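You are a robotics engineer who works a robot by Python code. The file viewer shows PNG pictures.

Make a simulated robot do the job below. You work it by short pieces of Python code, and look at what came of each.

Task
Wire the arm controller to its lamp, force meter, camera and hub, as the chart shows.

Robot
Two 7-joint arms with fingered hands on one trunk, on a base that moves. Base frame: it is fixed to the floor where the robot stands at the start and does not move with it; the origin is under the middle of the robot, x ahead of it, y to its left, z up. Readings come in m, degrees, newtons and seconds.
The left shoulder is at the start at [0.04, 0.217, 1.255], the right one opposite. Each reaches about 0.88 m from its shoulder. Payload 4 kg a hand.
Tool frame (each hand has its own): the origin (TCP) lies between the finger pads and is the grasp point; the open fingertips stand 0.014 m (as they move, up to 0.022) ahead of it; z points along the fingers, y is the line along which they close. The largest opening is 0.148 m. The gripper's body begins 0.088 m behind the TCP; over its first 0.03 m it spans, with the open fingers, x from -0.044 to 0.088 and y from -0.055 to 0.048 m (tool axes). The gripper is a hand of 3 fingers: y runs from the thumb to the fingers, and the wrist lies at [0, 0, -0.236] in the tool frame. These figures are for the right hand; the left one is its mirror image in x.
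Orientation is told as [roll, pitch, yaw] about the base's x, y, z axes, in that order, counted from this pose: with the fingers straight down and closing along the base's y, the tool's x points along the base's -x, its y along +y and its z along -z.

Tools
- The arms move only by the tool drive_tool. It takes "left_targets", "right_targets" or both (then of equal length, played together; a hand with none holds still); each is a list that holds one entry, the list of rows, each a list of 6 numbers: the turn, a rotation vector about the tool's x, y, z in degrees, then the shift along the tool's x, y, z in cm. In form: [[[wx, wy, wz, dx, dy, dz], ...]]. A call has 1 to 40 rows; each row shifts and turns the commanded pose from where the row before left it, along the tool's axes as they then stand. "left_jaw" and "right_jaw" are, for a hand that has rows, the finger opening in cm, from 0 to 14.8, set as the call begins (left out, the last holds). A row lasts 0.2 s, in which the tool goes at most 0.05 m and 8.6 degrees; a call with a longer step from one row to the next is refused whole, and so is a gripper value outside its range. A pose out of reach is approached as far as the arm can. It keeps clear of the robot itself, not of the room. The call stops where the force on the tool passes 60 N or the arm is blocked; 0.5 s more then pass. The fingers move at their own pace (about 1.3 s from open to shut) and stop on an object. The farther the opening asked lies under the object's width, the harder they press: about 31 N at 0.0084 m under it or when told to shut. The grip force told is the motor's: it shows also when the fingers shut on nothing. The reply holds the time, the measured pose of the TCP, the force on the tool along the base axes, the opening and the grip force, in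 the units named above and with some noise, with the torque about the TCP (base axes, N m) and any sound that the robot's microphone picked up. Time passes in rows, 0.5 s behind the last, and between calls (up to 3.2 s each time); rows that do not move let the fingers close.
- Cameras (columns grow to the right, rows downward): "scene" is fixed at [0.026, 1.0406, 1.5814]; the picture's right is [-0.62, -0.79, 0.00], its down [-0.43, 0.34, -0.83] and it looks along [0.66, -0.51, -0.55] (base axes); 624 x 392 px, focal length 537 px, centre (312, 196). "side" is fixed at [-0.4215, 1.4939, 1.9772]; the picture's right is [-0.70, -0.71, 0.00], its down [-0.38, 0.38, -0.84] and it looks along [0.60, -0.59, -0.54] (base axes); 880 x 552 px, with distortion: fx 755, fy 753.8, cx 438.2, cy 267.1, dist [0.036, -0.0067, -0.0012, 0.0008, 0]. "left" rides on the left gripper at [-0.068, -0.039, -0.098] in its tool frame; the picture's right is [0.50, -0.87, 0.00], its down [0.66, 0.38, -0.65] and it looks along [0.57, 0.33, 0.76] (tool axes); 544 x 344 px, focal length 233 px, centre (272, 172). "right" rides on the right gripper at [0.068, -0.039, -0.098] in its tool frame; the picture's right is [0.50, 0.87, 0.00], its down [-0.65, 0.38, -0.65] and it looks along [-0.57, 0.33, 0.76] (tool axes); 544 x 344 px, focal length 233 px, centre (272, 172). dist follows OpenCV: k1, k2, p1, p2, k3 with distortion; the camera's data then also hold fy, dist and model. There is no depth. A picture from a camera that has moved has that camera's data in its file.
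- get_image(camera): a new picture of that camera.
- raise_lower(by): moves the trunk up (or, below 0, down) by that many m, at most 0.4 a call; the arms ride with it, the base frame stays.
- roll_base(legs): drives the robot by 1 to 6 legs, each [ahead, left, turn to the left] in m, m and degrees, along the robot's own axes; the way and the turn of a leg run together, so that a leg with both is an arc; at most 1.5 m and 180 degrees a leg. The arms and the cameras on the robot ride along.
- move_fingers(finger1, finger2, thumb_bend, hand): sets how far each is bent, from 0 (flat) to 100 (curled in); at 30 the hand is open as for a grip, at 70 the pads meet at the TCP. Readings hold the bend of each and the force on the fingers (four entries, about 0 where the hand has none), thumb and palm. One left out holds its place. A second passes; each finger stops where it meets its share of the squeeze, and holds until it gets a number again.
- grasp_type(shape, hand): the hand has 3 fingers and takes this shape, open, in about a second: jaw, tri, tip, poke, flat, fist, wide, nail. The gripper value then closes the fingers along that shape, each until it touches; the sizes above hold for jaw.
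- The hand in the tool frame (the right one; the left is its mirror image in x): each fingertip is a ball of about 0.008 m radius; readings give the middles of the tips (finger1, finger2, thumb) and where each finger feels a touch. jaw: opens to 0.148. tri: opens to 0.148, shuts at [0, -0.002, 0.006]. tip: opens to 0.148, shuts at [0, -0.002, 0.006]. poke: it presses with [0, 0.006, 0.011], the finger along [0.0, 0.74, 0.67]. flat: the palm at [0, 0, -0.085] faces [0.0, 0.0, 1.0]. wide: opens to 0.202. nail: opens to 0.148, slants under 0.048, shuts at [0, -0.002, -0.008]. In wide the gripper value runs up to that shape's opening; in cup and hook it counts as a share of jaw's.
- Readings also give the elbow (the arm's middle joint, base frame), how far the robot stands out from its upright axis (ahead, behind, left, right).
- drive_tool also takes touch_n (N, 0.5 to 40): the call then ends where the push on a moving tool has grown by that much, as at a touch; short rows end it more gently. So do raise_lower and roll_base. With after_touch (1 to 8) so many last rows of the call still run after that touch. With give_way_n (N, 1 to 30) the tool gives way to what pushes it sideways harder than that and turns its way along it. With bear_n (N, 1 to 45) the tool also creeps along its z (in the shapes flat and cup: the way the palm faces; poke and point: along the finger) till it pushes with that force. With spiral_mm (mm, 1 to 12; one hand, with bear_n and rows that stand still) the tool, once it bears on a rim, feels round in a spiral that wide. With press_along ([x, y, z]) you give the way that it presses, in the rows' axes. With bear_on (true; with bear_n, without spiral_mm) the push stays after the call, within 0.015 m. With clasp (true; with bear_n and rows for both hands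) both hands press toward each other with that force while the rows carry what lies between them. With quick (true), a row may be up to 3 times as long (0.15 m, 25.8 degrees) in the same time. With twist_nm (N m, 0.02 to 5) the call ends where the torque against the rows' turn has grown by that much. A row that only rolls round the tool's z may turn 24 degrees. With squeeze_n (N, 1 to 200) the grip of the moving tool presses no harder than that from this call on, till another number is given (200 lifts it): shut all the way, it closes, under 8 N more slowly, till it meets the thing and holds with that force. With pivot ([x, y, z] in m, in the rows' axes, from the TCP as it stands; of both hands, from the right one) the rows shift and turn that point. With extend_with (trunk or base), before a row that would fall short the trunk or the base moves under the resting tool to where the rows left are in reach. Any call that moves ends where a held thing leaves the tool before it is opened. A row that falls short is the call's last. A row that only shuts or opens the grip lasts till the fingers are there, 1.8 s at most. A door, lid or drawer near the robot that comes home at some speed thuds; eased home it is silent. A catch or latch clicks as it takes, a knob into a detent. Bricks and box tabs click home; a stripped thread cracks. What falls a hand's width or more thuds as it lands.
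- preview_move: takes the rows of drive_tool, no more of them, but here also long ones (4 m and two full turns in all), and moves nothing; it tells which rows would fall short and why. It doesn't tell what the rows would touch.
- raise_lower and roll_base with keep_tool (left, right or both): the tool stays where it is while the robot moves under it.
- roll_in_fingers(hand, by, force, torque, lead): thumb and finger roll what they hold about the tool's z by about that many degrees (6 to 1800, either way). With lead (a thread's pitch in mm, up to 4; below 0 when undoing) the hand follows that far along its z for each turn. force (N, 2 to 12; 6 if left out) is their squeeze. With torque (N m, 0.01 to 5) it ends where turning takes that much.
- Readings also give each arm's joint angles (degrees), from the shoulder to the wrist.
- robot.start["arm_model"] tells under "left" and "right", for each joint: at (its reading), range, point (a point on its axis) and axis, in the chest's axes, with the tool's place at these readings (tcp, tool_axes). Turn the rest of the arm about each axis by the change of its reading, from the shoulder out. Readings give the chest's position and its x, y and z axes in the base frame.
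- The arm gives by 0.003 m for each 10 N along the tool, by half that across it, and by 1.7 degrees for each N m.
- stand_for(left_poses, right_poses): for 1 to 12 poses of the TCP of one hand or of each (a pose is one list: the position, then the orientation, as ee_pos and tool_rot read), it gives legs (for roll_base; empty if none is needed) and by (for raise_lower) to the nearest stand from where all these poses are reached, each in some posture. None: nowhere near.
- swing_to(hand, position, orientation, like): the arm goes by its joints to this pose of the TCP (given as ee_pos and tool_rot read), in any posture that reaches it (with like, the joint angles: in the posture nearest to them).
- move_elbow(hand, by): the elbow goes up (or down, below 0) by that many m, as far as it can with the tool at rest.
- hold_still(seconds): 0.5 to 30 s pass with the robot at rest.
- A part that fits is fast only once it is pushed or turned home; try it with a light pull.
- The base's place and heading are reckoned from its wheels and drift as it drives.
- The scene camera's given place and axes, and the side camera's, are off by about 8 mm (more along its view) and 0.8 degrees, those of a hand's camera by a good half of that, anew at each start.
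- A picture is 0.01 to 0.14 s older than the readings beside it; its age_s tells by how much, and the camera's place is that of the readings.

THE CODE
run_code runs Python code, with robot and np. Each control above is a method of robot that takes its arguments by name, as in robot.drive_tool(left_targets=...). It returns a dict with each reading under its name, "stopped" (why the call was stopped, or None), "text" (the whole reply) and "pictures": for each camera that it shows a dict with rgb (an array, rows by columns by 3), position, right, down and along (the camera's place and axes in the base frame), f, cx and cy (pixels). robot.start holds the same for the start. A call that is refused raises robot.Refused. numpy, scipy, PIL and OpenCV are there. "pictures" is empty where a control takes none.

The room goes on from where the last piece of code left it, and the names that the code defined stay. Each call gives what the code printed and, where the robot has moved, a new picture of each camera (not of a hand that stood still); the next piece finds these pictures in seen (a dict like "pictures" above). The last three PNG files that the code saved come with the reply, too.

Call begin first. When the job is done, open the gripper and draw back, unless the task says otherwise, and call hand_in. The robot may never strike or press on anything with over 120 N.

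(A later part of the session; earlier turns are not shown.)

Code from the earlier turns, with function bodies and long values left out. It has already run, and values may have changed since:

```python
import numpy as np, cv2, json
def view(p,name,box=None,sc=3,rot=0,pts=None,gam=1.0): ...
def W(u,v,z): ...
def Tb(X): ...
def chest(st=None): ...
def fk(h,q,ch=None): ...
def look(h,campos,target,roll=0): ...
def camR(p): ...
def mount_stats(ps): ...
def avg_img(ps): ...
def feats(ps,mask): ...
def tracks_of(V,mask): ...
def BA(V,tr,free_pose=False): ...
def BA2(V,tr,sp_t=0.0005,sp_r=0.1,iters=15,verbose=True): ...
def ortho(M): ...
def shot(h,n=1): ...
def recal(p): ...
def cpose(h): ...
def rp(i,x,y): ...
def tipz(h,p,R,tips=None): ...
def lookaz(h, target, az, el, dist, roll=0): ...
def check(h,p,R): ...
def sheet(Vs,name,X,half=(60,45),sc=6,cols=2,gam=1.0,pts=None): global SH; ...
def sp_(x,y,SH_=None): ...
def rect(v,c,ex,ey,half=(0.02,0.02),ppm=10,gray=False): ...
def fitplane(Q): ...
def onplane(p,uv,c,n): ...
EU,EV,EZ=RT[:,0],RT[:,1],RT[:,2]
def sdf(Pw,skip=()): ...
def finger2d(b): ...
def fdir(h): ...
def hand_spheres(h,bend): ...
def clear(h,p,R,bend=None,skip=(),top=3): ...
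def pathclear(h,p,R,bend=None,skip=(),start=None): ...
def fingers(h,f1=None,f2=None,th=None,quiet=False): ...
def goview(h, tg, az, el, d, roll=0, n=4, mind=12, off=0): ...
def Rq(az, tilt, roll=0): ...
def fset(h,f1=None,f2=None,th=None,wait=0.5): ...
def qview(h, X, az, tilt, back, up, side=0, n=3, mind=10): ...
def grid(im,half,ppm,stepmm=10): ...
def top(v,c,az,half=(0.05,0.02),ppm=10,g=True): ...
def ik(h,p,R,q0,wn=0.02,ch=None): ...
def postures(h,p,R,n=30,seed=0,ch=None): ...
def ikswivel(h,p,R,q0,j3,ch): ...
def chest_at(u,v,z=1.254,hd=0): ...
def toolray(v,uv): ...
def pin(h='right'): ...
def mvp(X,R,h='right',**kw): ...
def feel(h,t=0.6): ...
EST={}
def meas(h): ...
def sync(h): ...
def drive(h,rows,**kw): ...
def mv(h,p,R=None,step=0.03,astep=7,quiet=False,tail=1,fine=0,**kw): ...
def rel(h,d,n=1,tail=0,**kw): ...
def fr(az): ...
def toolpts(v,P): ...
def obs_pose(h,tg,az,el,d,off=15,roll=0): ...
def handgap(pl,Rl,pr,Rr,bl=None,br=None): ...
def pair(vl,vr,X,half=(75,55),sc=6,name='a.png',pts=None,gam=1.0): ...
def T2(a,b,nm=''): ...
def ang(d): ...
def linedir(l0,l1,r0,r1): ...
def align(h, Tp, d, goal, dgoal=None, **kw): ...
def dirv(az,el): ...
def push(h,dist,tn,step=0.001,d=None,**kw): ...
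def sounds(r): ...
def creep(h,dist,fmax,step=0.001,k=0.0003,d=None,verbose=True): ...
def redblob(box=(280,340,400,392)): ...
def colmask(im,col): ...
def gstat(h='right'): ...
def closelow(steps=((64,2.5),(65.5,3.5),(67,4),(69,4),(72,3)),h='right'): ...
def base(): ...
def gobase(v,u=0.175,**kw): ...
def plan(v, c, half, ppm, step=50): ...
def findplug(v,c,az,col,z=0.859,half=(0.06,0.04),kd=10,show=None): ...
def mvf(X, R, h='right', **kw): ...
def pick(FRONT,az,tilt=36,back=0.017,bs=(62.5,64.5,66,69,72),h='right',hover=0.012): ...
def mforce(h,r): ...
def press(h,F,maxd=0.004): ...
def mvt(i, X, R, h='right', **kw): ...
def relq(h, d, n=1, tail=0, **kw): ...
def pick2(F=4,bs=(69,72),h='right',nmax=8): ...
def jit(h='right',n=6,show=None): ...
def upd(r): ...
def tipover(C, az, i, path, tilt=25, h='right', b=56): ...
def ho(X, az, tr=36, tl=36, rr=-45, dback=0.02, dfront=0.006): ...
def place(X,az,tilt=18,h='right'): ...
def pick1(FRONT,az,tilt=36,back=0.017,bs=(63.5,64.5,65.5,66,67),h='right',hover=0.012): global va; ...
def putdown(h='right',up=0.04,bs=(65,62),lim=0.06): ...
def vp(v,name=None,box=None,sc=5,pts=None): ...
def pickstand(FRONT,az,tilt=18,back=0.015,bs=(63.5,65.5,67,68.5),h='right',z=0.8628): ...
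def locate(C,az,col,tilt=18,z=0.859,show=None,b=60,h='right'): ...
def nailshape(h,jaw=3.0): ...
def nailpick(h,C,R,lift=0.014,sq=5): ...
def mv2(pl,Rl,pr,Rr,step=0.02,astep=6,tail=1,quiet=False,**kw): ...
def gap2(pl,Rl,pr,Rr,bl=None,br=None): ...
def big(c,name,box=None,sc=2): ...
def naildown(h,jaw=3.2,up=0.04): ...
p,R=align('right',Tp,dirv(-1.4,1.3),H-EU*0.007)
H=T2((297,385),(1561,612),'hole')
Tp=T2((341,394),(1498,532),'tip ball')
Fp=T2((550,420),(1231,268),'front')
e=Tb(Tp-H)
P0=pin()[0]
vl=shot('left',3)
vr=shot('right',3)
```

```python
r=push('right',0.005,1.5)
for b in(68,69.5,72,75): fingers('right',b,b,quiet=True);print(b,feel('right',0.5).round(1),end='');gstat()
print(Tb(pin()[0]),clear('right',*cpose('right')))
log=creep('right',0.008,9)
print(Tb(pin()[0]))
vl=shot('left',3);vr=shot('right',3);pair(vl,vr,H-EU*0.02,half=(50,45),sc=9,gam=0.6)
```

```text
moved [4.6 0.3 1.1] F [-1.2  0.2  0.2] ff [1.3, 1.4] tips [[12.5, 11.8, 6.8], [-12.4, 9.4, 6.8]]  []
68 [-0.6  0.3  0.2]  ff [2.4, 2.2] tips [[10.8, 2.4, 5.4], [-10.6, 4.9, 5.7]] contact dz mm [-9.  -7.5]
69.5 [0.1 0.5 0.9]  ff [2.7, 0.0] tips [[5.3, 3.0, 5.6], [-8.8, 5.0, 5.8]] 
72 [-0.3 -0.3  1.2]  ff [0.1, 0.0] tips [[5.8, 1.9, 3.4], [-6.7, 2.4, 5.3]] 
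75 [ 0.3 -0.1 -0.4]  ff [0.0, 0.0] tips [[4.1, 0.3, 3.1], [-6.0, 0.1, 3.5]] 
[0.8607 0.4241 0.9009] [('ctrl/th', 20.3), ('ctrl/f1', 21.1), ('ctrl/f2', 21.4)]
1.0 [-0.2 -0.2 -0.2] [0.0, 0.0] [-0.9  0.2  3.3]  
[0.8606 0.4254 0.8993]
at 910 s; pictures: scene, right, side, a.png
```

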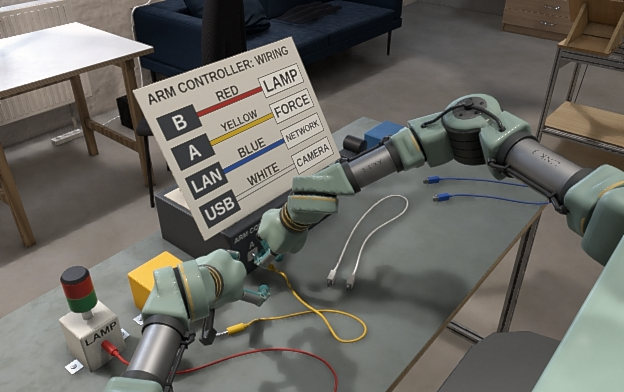

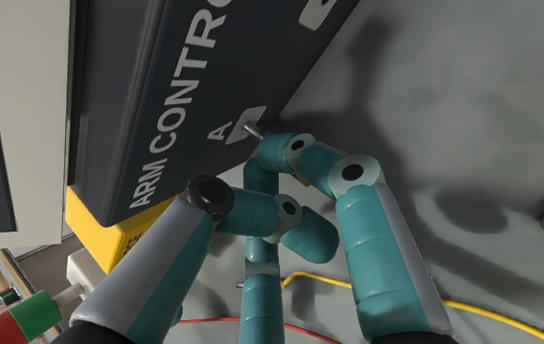

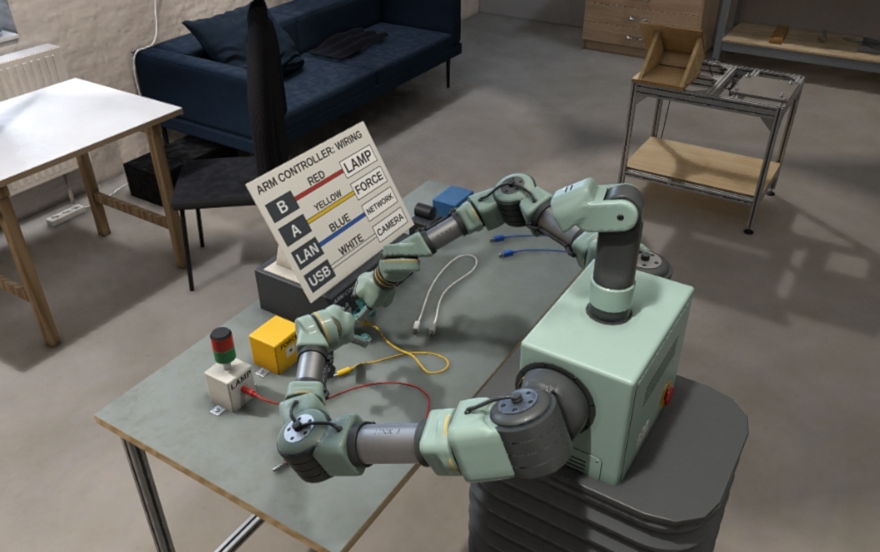

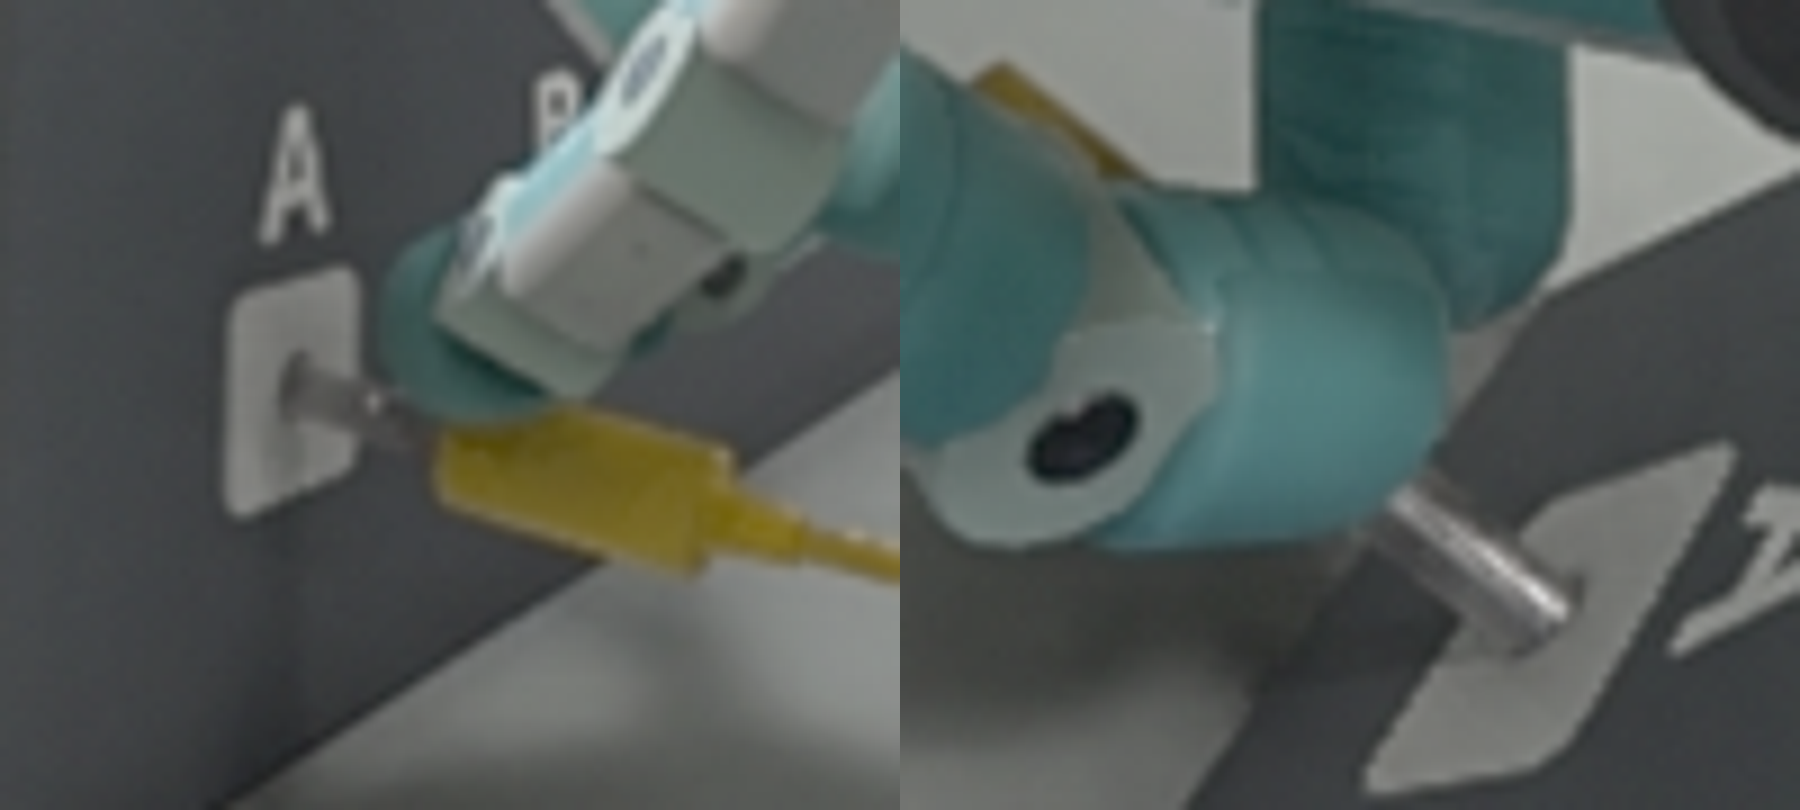

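```python
relq('right',[0,0,0.003],1,tail=1)
fingers('right',62,62,quiet=True)
relq('right',W(-0.014,0,0),3,tail=2)
vl=shot('left',4);vr=shot('right',4);pair(vl,vr,H-EU*0.028,half=(50,45),sc=9,gam=0.6)
```

```text
at 913 s; pictures: scene, right, side, a.png
```

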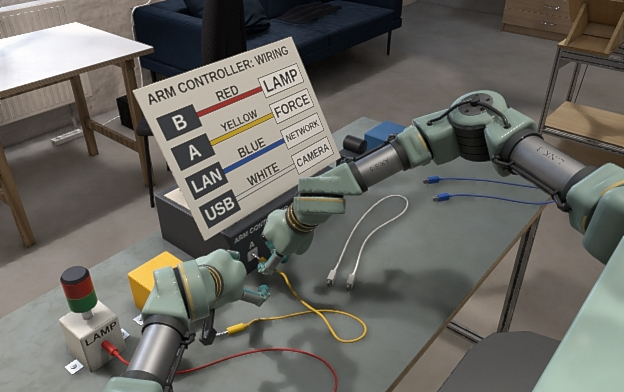

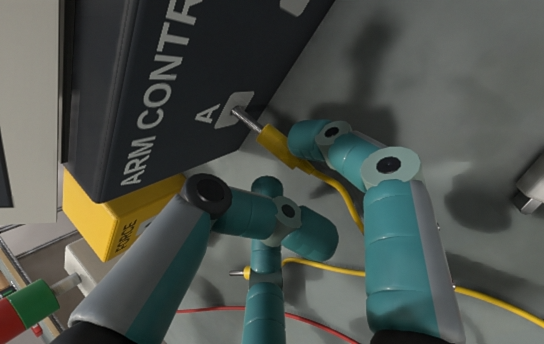

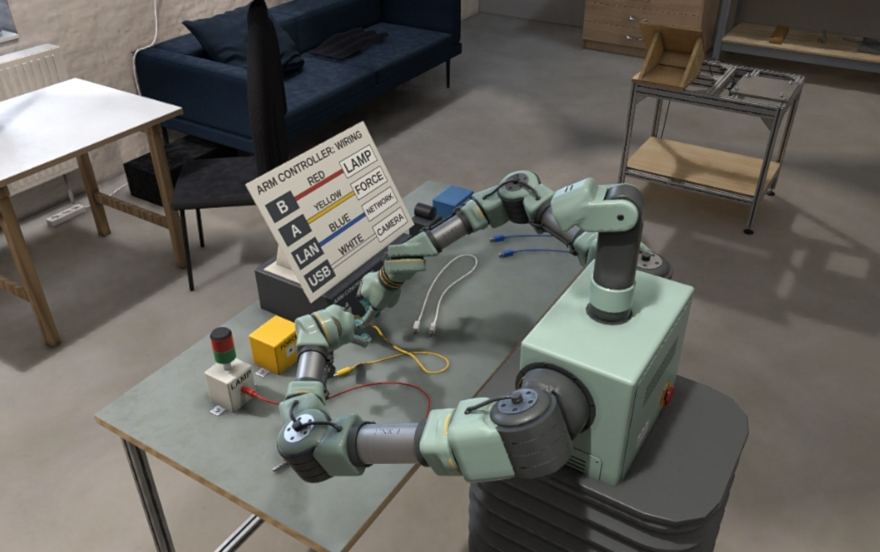

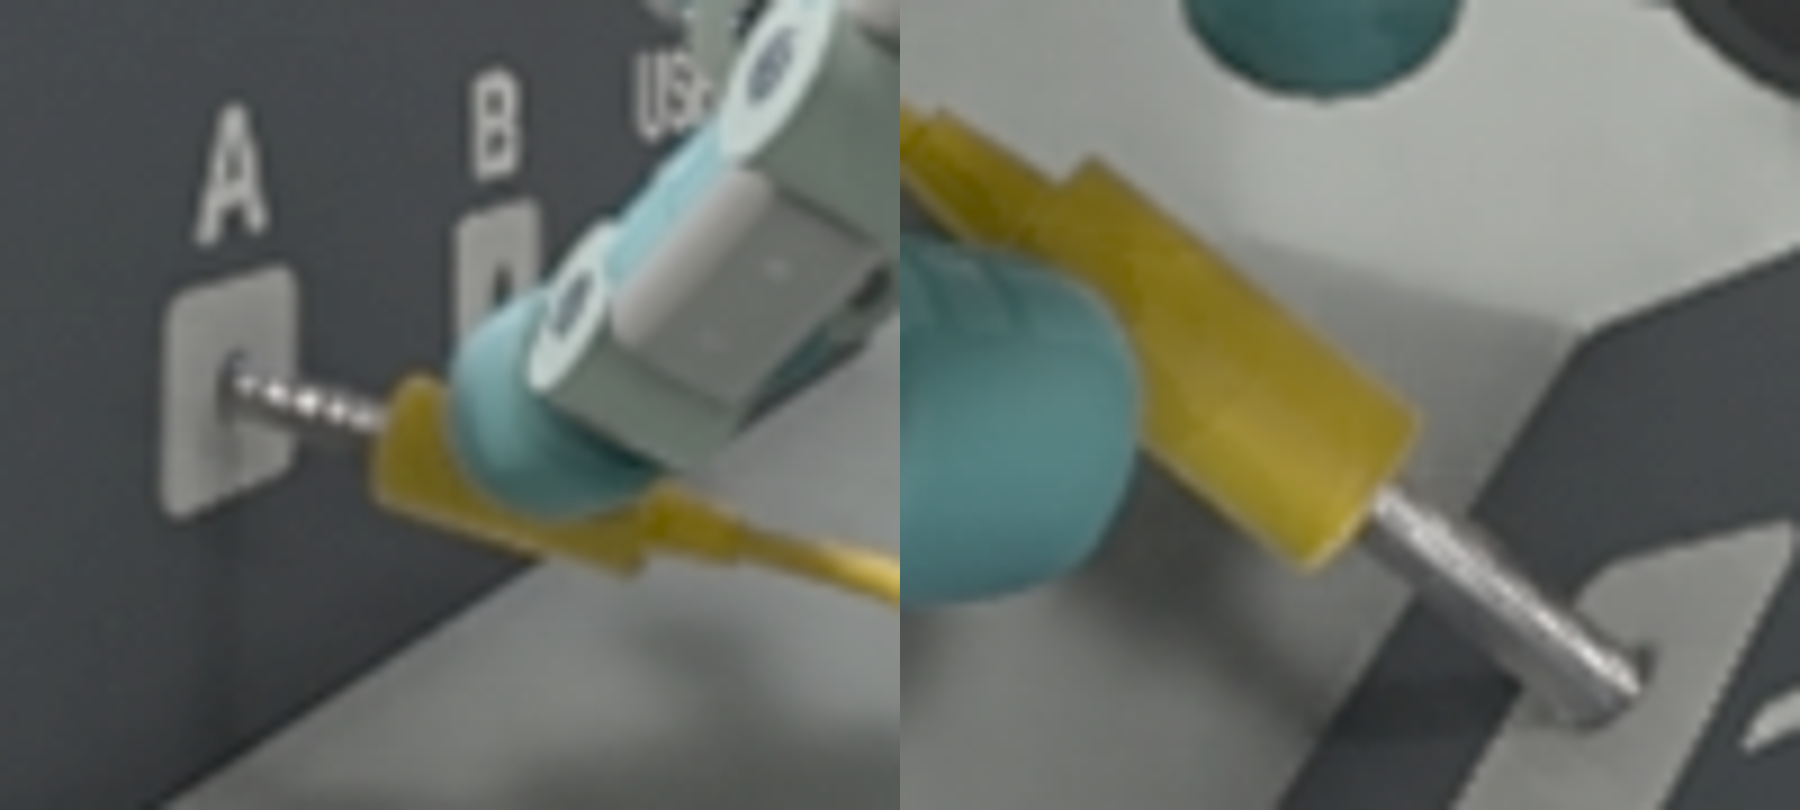

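```python
H=T2((235,385),(1618,682),'hole');Fp=T2((405,438),(1362,492),'front');Ep=T2((738,535),(915,145),'end')
d=(Fp-Ep)/np.linalg.norm(Fp-Ep);print(ang(d),ang(H-Fp),np.linalg.norm(H-Fp))
G=Fp-d*0.019+[0,0,-0.003];R=EST['right'][1]
print(Tb(G),Tb(pin()[0]))
mvp(G,R,step=0.002,quiet=True,tail=2);gstat()
for b in(64.5,65.5,66.3,67): fingers('right',b,b,quiet=True);print(b,feel('right',0.5).round(1),end='');gstat()
vl=shot('left',3);vr=shot('right',3);pair(vl,vr,H-EU*0.028,half=(50,45),sc=9,gam=0.6)
```

```text
hole [0.8905 0.4254 0.8963] [-0.11 -0.08 -0.08 -0.01]
front [0.8687 0.4242 0.8923] [-0.11 -0.05 -0.07 -0.02]
end [0.8305 0.4226 0.886 ] [0.1  0.02 0.06 0.03]
[2.4 9.2] [ 3.1 10.4] 0.02211226865048073
[0.85   0.4234 0.8862] [0.8467 0.4248 0.9031]
  ff [0.0, 0.0] tips [[18.5, 10.5, 5.6], [-20.4, 12.1, 6.3]] 
64.5 [ 0.1 -0.2 -0.3]  ff [0.1, 0.0] tips [[16.3, 9.1, 6.8], [-16.7, 9.8, 6.6]] 
65.5 [-0.   0.2 -0. ]  ff [0.0, 0.2] tips [[15.1, 8.3, 5.7], [-15.0, 9.4, 6.1]] 
66.3 [-0.6  0.3  0.2]  ff [2.2, 2.3] tips [[12.8, 6.4, 5.0], [-12.9, 7.4, 6.3]] contact dz mm [0.7 1.5]
67 [-0.6  0.1 -0.2]  ff [5.3, 5.2] tips [[11.5, 7.2, 6.1], [-12.5, 6.6, 7.6]] contact dz mm [1.2 2.1]
at 921 s; pictures: scene, right, side, a.png
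```

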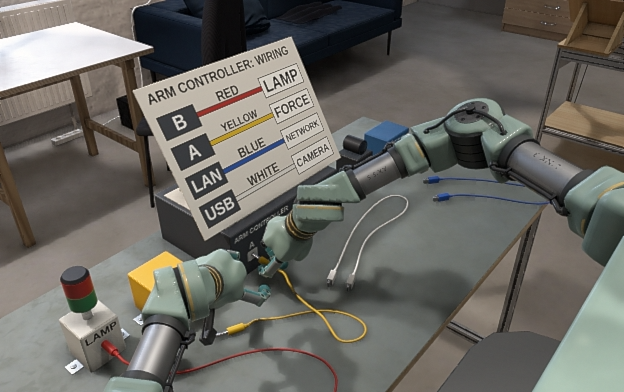

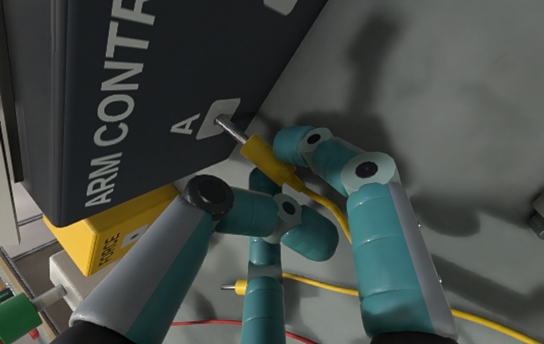

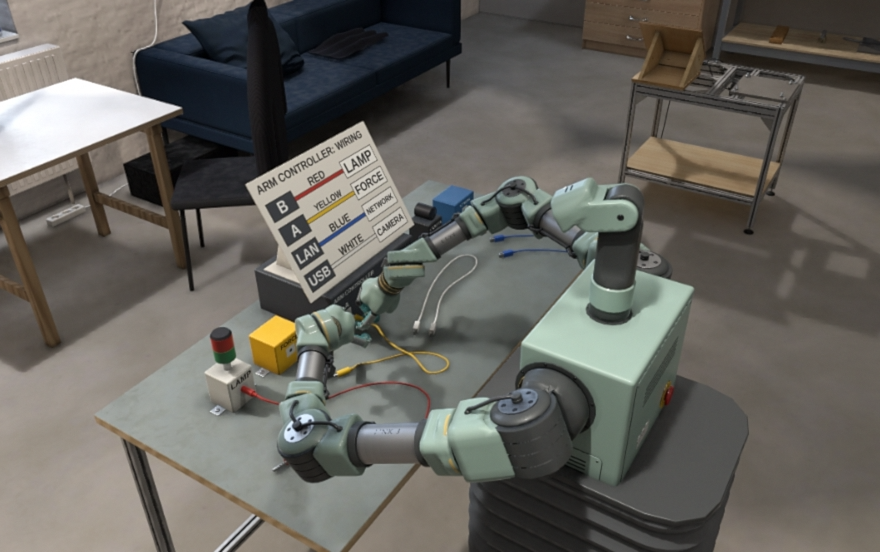

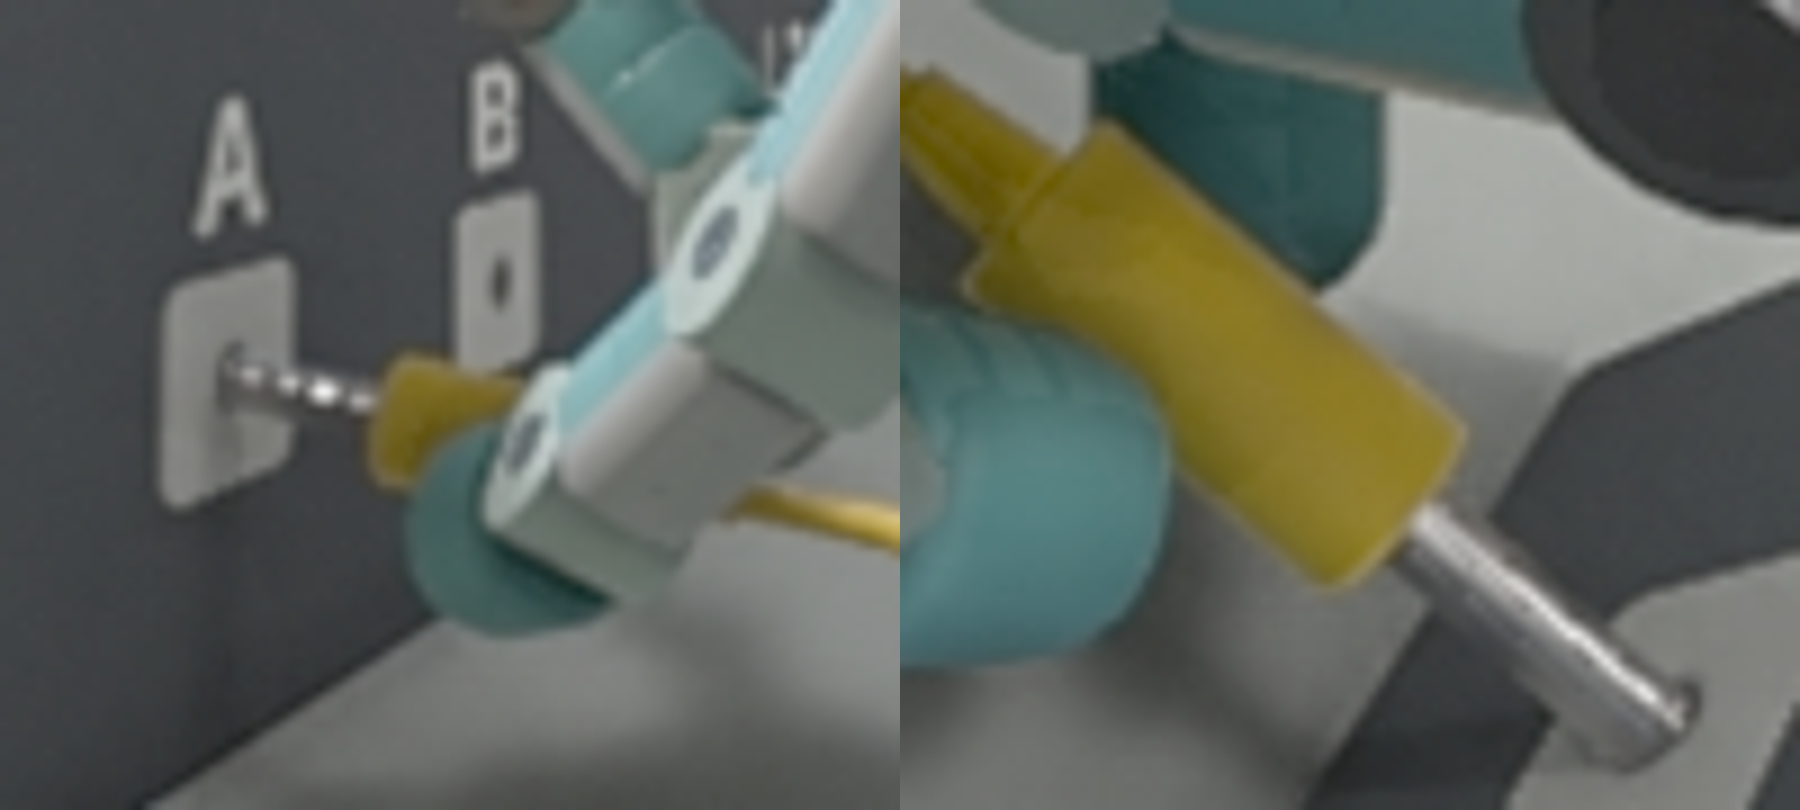

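```python
H=T2((233,377),(1662,728),'hole');Fp=T2((402,420),(1402,512),'front');Ep=T2((738,503),(905,100),'end')
d=(Fp-Ep)/np.linalg.norm(Fp-Ep);print(ang(d),ang(H-Fp),np.linalg.norm(H-Fp))
e=Tb(Fp-d*0.019-H);print(e)
relq('right',W(0.0005,-e[1],-e[2]),5,tail=2);print(feel('right').round(1),end='');gstat()
for b in(68,69.5,72): fingers('right',b,b,quiet=True);print(b,feel('right',0.5).round(1),end='');gstat()
log=creep('right',0.016,9)
print(Tb(pin()[0]),clear('right',*cpose('right')))
vl=shot('left',3);vr=shot('right',3);pair(vl,vr,H-EU*0.02,half=(50,45),sc=9,gam=0.6)
```

```text
hole [0.891  0.4249 0.8961] [-0.01 -0.   -0.   -0.  ]
front [0.8697 0.4242 0.8935] [0.47 0.27 0.29 0.07]
end [0.8305 0.4231 0.8886] [0.39 0.06 0.2  0.1 ]
[1.6 7.2] [1.9 7. ] 0.021515865052154765
[-0.0402 -0.0012 -0.005 ]
[ 0.2  0.2 -0.6]  ff [4.9, 5.0] tips [[11.5, 5.8, 6.3], [-13.4, 5.8, 6.9]] contact dz mm [1.3 0.8]
68 [-0.  -0.1 -0.1]  ff [7.4, 7.0] tips [[11.0, 6.9, 7.5], [-13.0, 7.6, 7.8]] contact dz mm [1.  1.7]
69.5 [-0.2 -0.1 -0.7]  ff [11.4, 11.3] tips [[10.4, 7.7, 5.8], [-13.0, 8.8, 8.1]] contact dz mm [0.4 3.3]
72 [-2.6 -0.5 -1.2]  ff [7.4, 7.3] tips [[11.3, 2.4, 6.8], [-13.0, 2.8, 7.1]] contact dz mm [0.8 0.4]
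1.0 [-3.3 -0.  -1.4] [7.4, 7.5] [-0.7  2.4  6.4]  
2.0 [-3.9 -0.4 -0.7] [7.3, 7.5] [-0.7  2.4  6.4]  
3.0 [-4.9 -0.2 -0.5] [7.7, 7.7] [-0.7  2.4  6.4]  
4.0 [-4.   0.2 -0.3] [7.3, 7.6] [-0.7  2.4  6.4]  
5.0 [-4.1  0.1 -0.9] [7.5, 7.5] [-0.7  2.4  6.4]  
6.0 [-3.8 -0.3 -0.3] [7.4, 7.4] [-0.7  2.4  6.4]  
7.0 [-3.3 -0.2 -0.4] [7.4, 7.6] [-0.7  2.4  6.4]  
8.0 [-4.7  0.3 -0.7] [7.5, 7.6] [-0.7  2.4  6.4]  
9.0 [-5.  -0.2 -0.7] [7.5, 7.7] [-0.7  2.4  6.4]  
10.0 [-5.7  0.1 -0.4] [7.7, 7.9] [-1.   2.8  6.8]  
11.0 [-6.4  0.1 -0.3] [7.7, 7.8] [-1.   2.8  6.8]  
12.0 [-6.4  0.1 -0.5] [7.3, 7.5] [-1.   3.3  6.8]  
13.0 [-6.1  0.1 -0.9] [6.8, 6.8] [-0.5  3.3  6.4]  
14.0 [-5.1  0.1 -1.6] [6.2, 6.2] [-0.8  3.1  6.4]  
15.0 [-4.7  0.  -2.3] [5.8, 6.0] [-0.8  3.1  6.4]  
16.0 [-4.2  0.3 -2.3] [5.9, 6.0] [-0.8  3.1  6.4]  
[0.8633 0.4236 0.8857] [('ctrl/th', 17.3), ('ctrl/f1', 19.0), ('ctrl/f2', 21.1)]
at 944 s; pictures: scene, right, side, a.png
```

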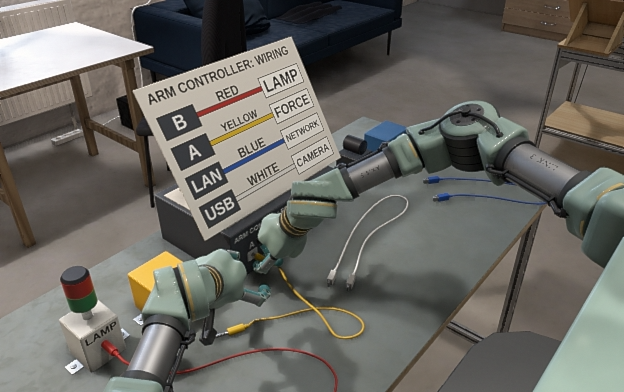

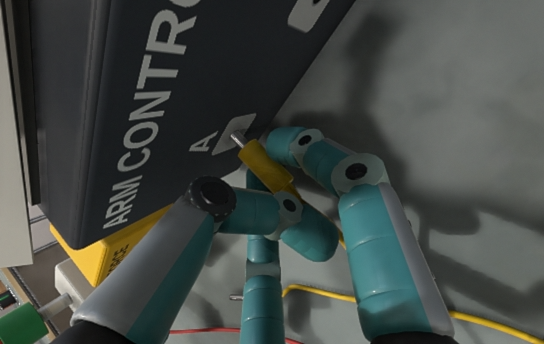

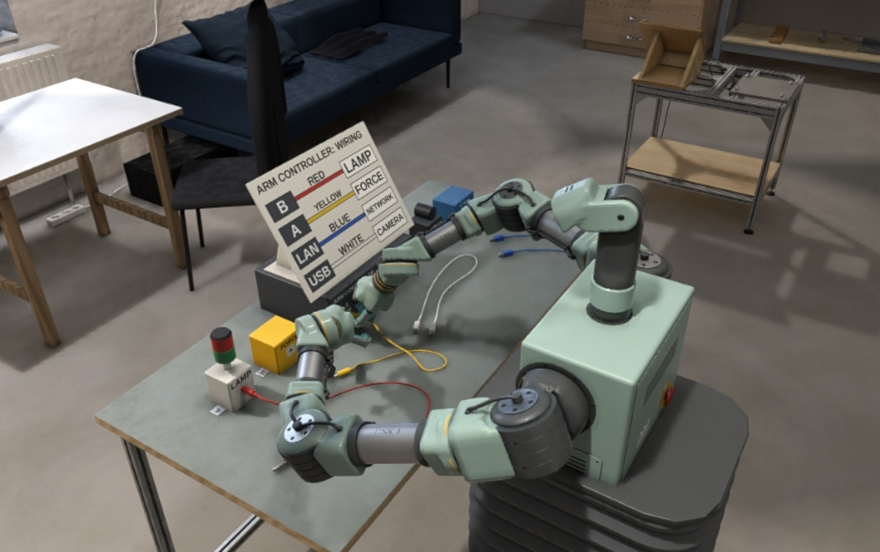

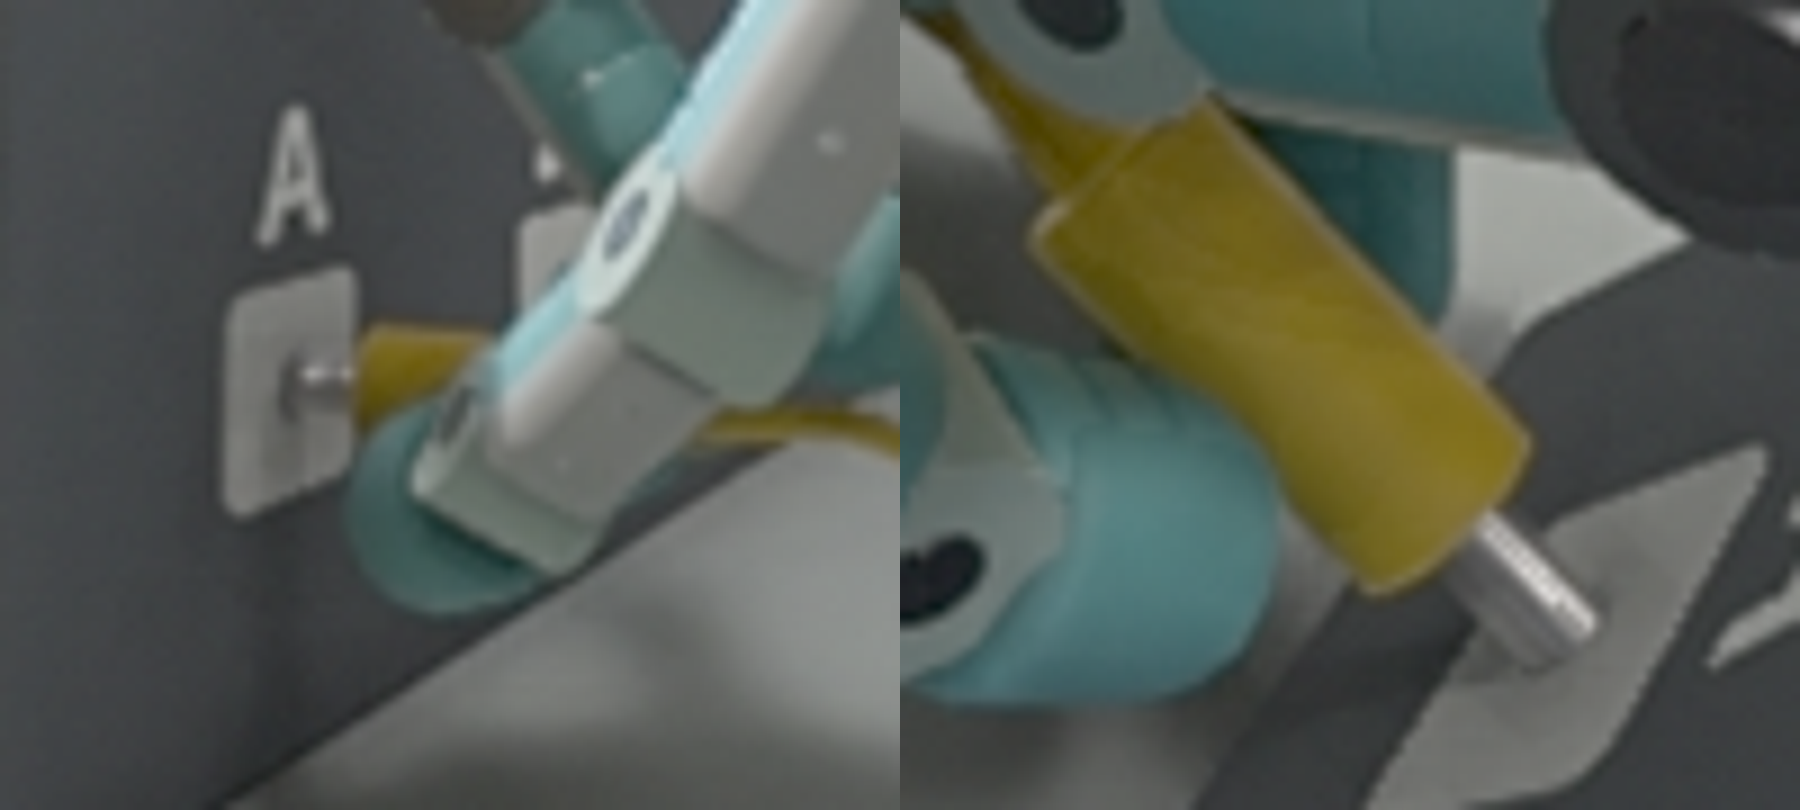

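```python
fingers('right',62,62,quiet=True);gstat()
vl=shot('left',3);vr=shot('right',3)
G=H-EU*0.0505+[0,0,-0.001];mvf(G,EST['right'][1],step=0.004,quiet=True,tail=2)
vl=shot('left',3);vr=shot('right',3);pair(vl,vr,H-EU*0.028,half=(50,45),sc=9,gam=0.6,name='b.png')
for b in(65,67,70,75): fingers('right',b,b,quiet=True);print(b,feel('right',0.5).round(1),end='');gstat()
vl=shot('left',3);vr=shot('right',3);pair(vl,vr,H-EU*0.028,half=(50,45),sc=9,gam=0.6)
```

```text
ff [0.0, 0.0] tips [[21.1, 11.1, 5.6], [-21.2, 11.0, 5.6]] 
65 [-0.3 -0.  -0.5]  ff [0.0, 0.0] tips [[15.0, 9.8, 4.8], [-15.3, 9.6, 5.6]] 
67 [-0.3 -0.   0.2]  ff [0.1, 0.1] tips [[11.9, 6.9, 6.2], [-12.0, 7.4, 5.8]] 
70 [-4.7  0.2  0.6]  ff [8.6, 8.3] tips [[9.1, 3.7, 7.2], [-8.5, 3.1, 7.4]] contact dz mm [-0.9 -0. ]
75 [-2.8 -0.  -0.1]  ff [6.5, 5.9] tips [[7.9, 4.0, 5.1], [-10.1, 2.6, 5.4]] contact dz mm [-1.6 -1.1]
at 953 s; pictures: scene, right, side, b.png, a.png
```

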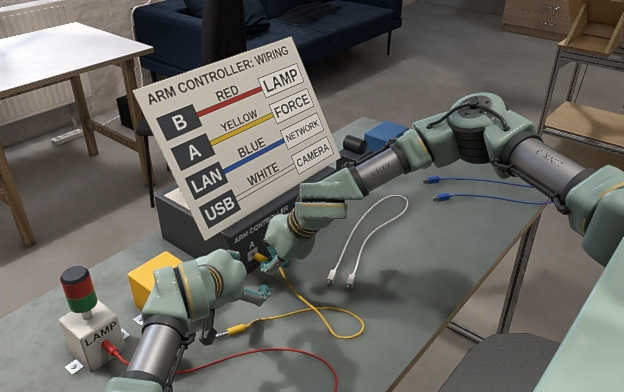

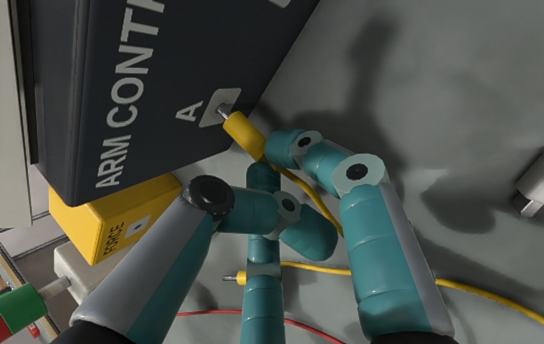

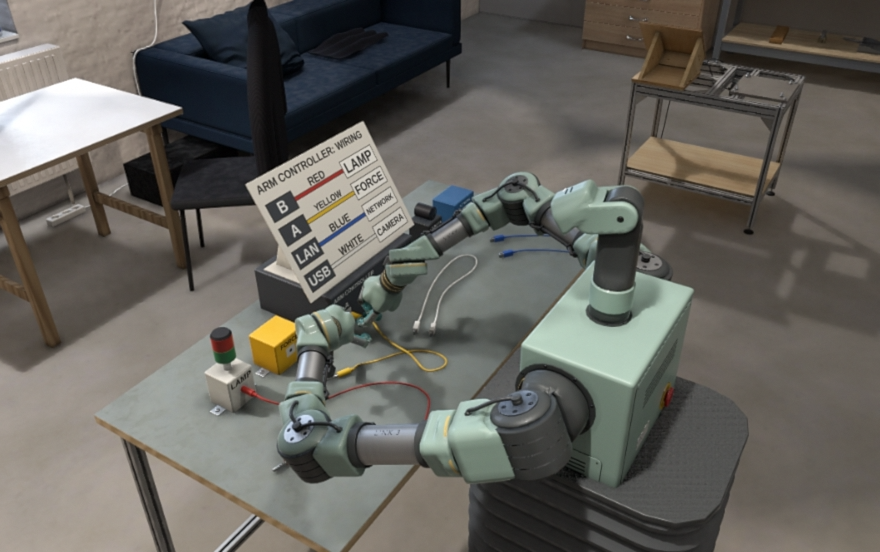

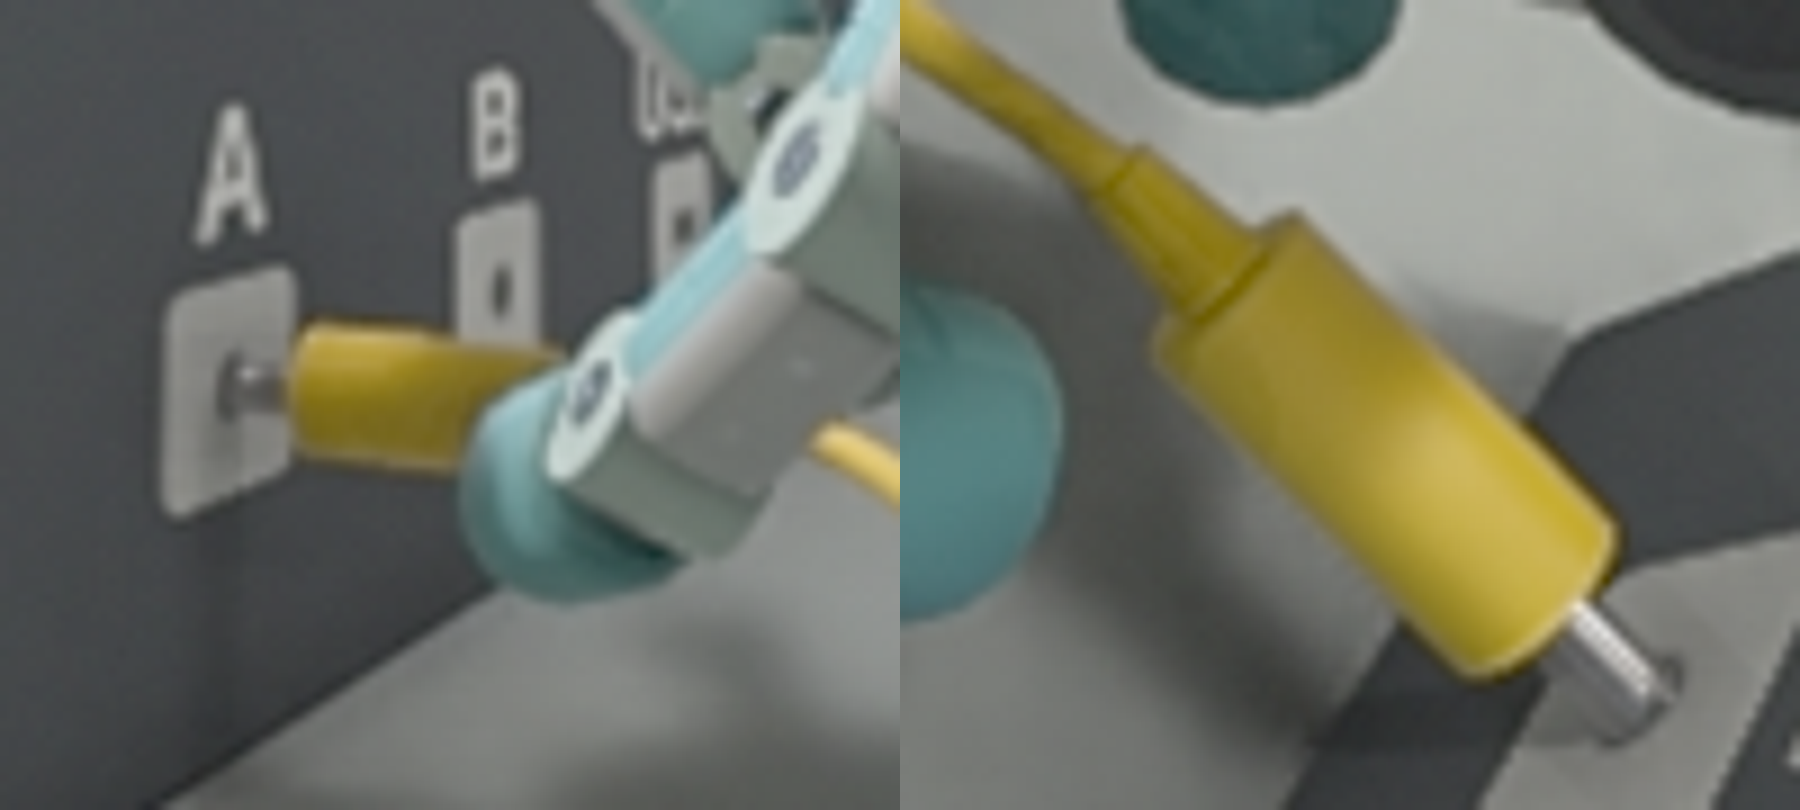

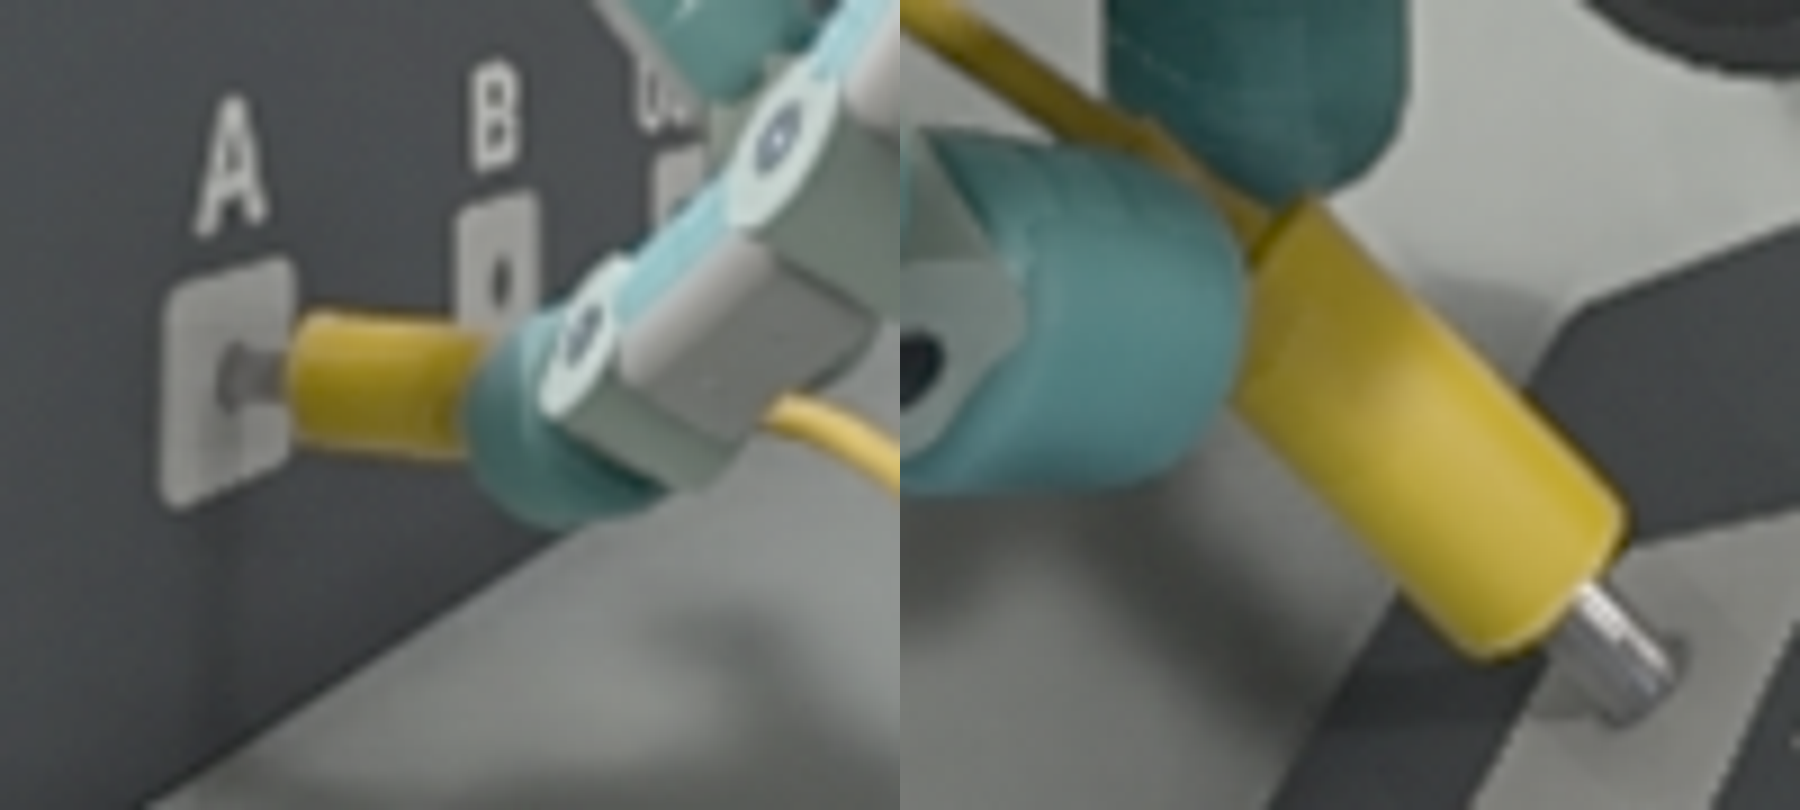

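```python
P0=pin()[0]
r=rel('right',W(0.022,0,0.0015),16,touch_n=18);print(r['stopped'],feel('right').round(1),Tb(pin()[0]-P0),end='');gstat()
vl=shot('left',3);vr=shot('right',3);pair(vl,vr,H-EU*0.02,half=(50,45),sc=9,gam=0.6)
```

```text
** heard: snap
None [-15.2  -0.6   0.8] [0.0159 0.0006 0.0021]  ff [11.8, 10.3] tips [[8.0, 8.4, 5.8], [-9.7, 8.3, 5.6]] contact dz mm [-0.1 -0.6]
at 957 s; pictures: scene, right, side, a.png
```

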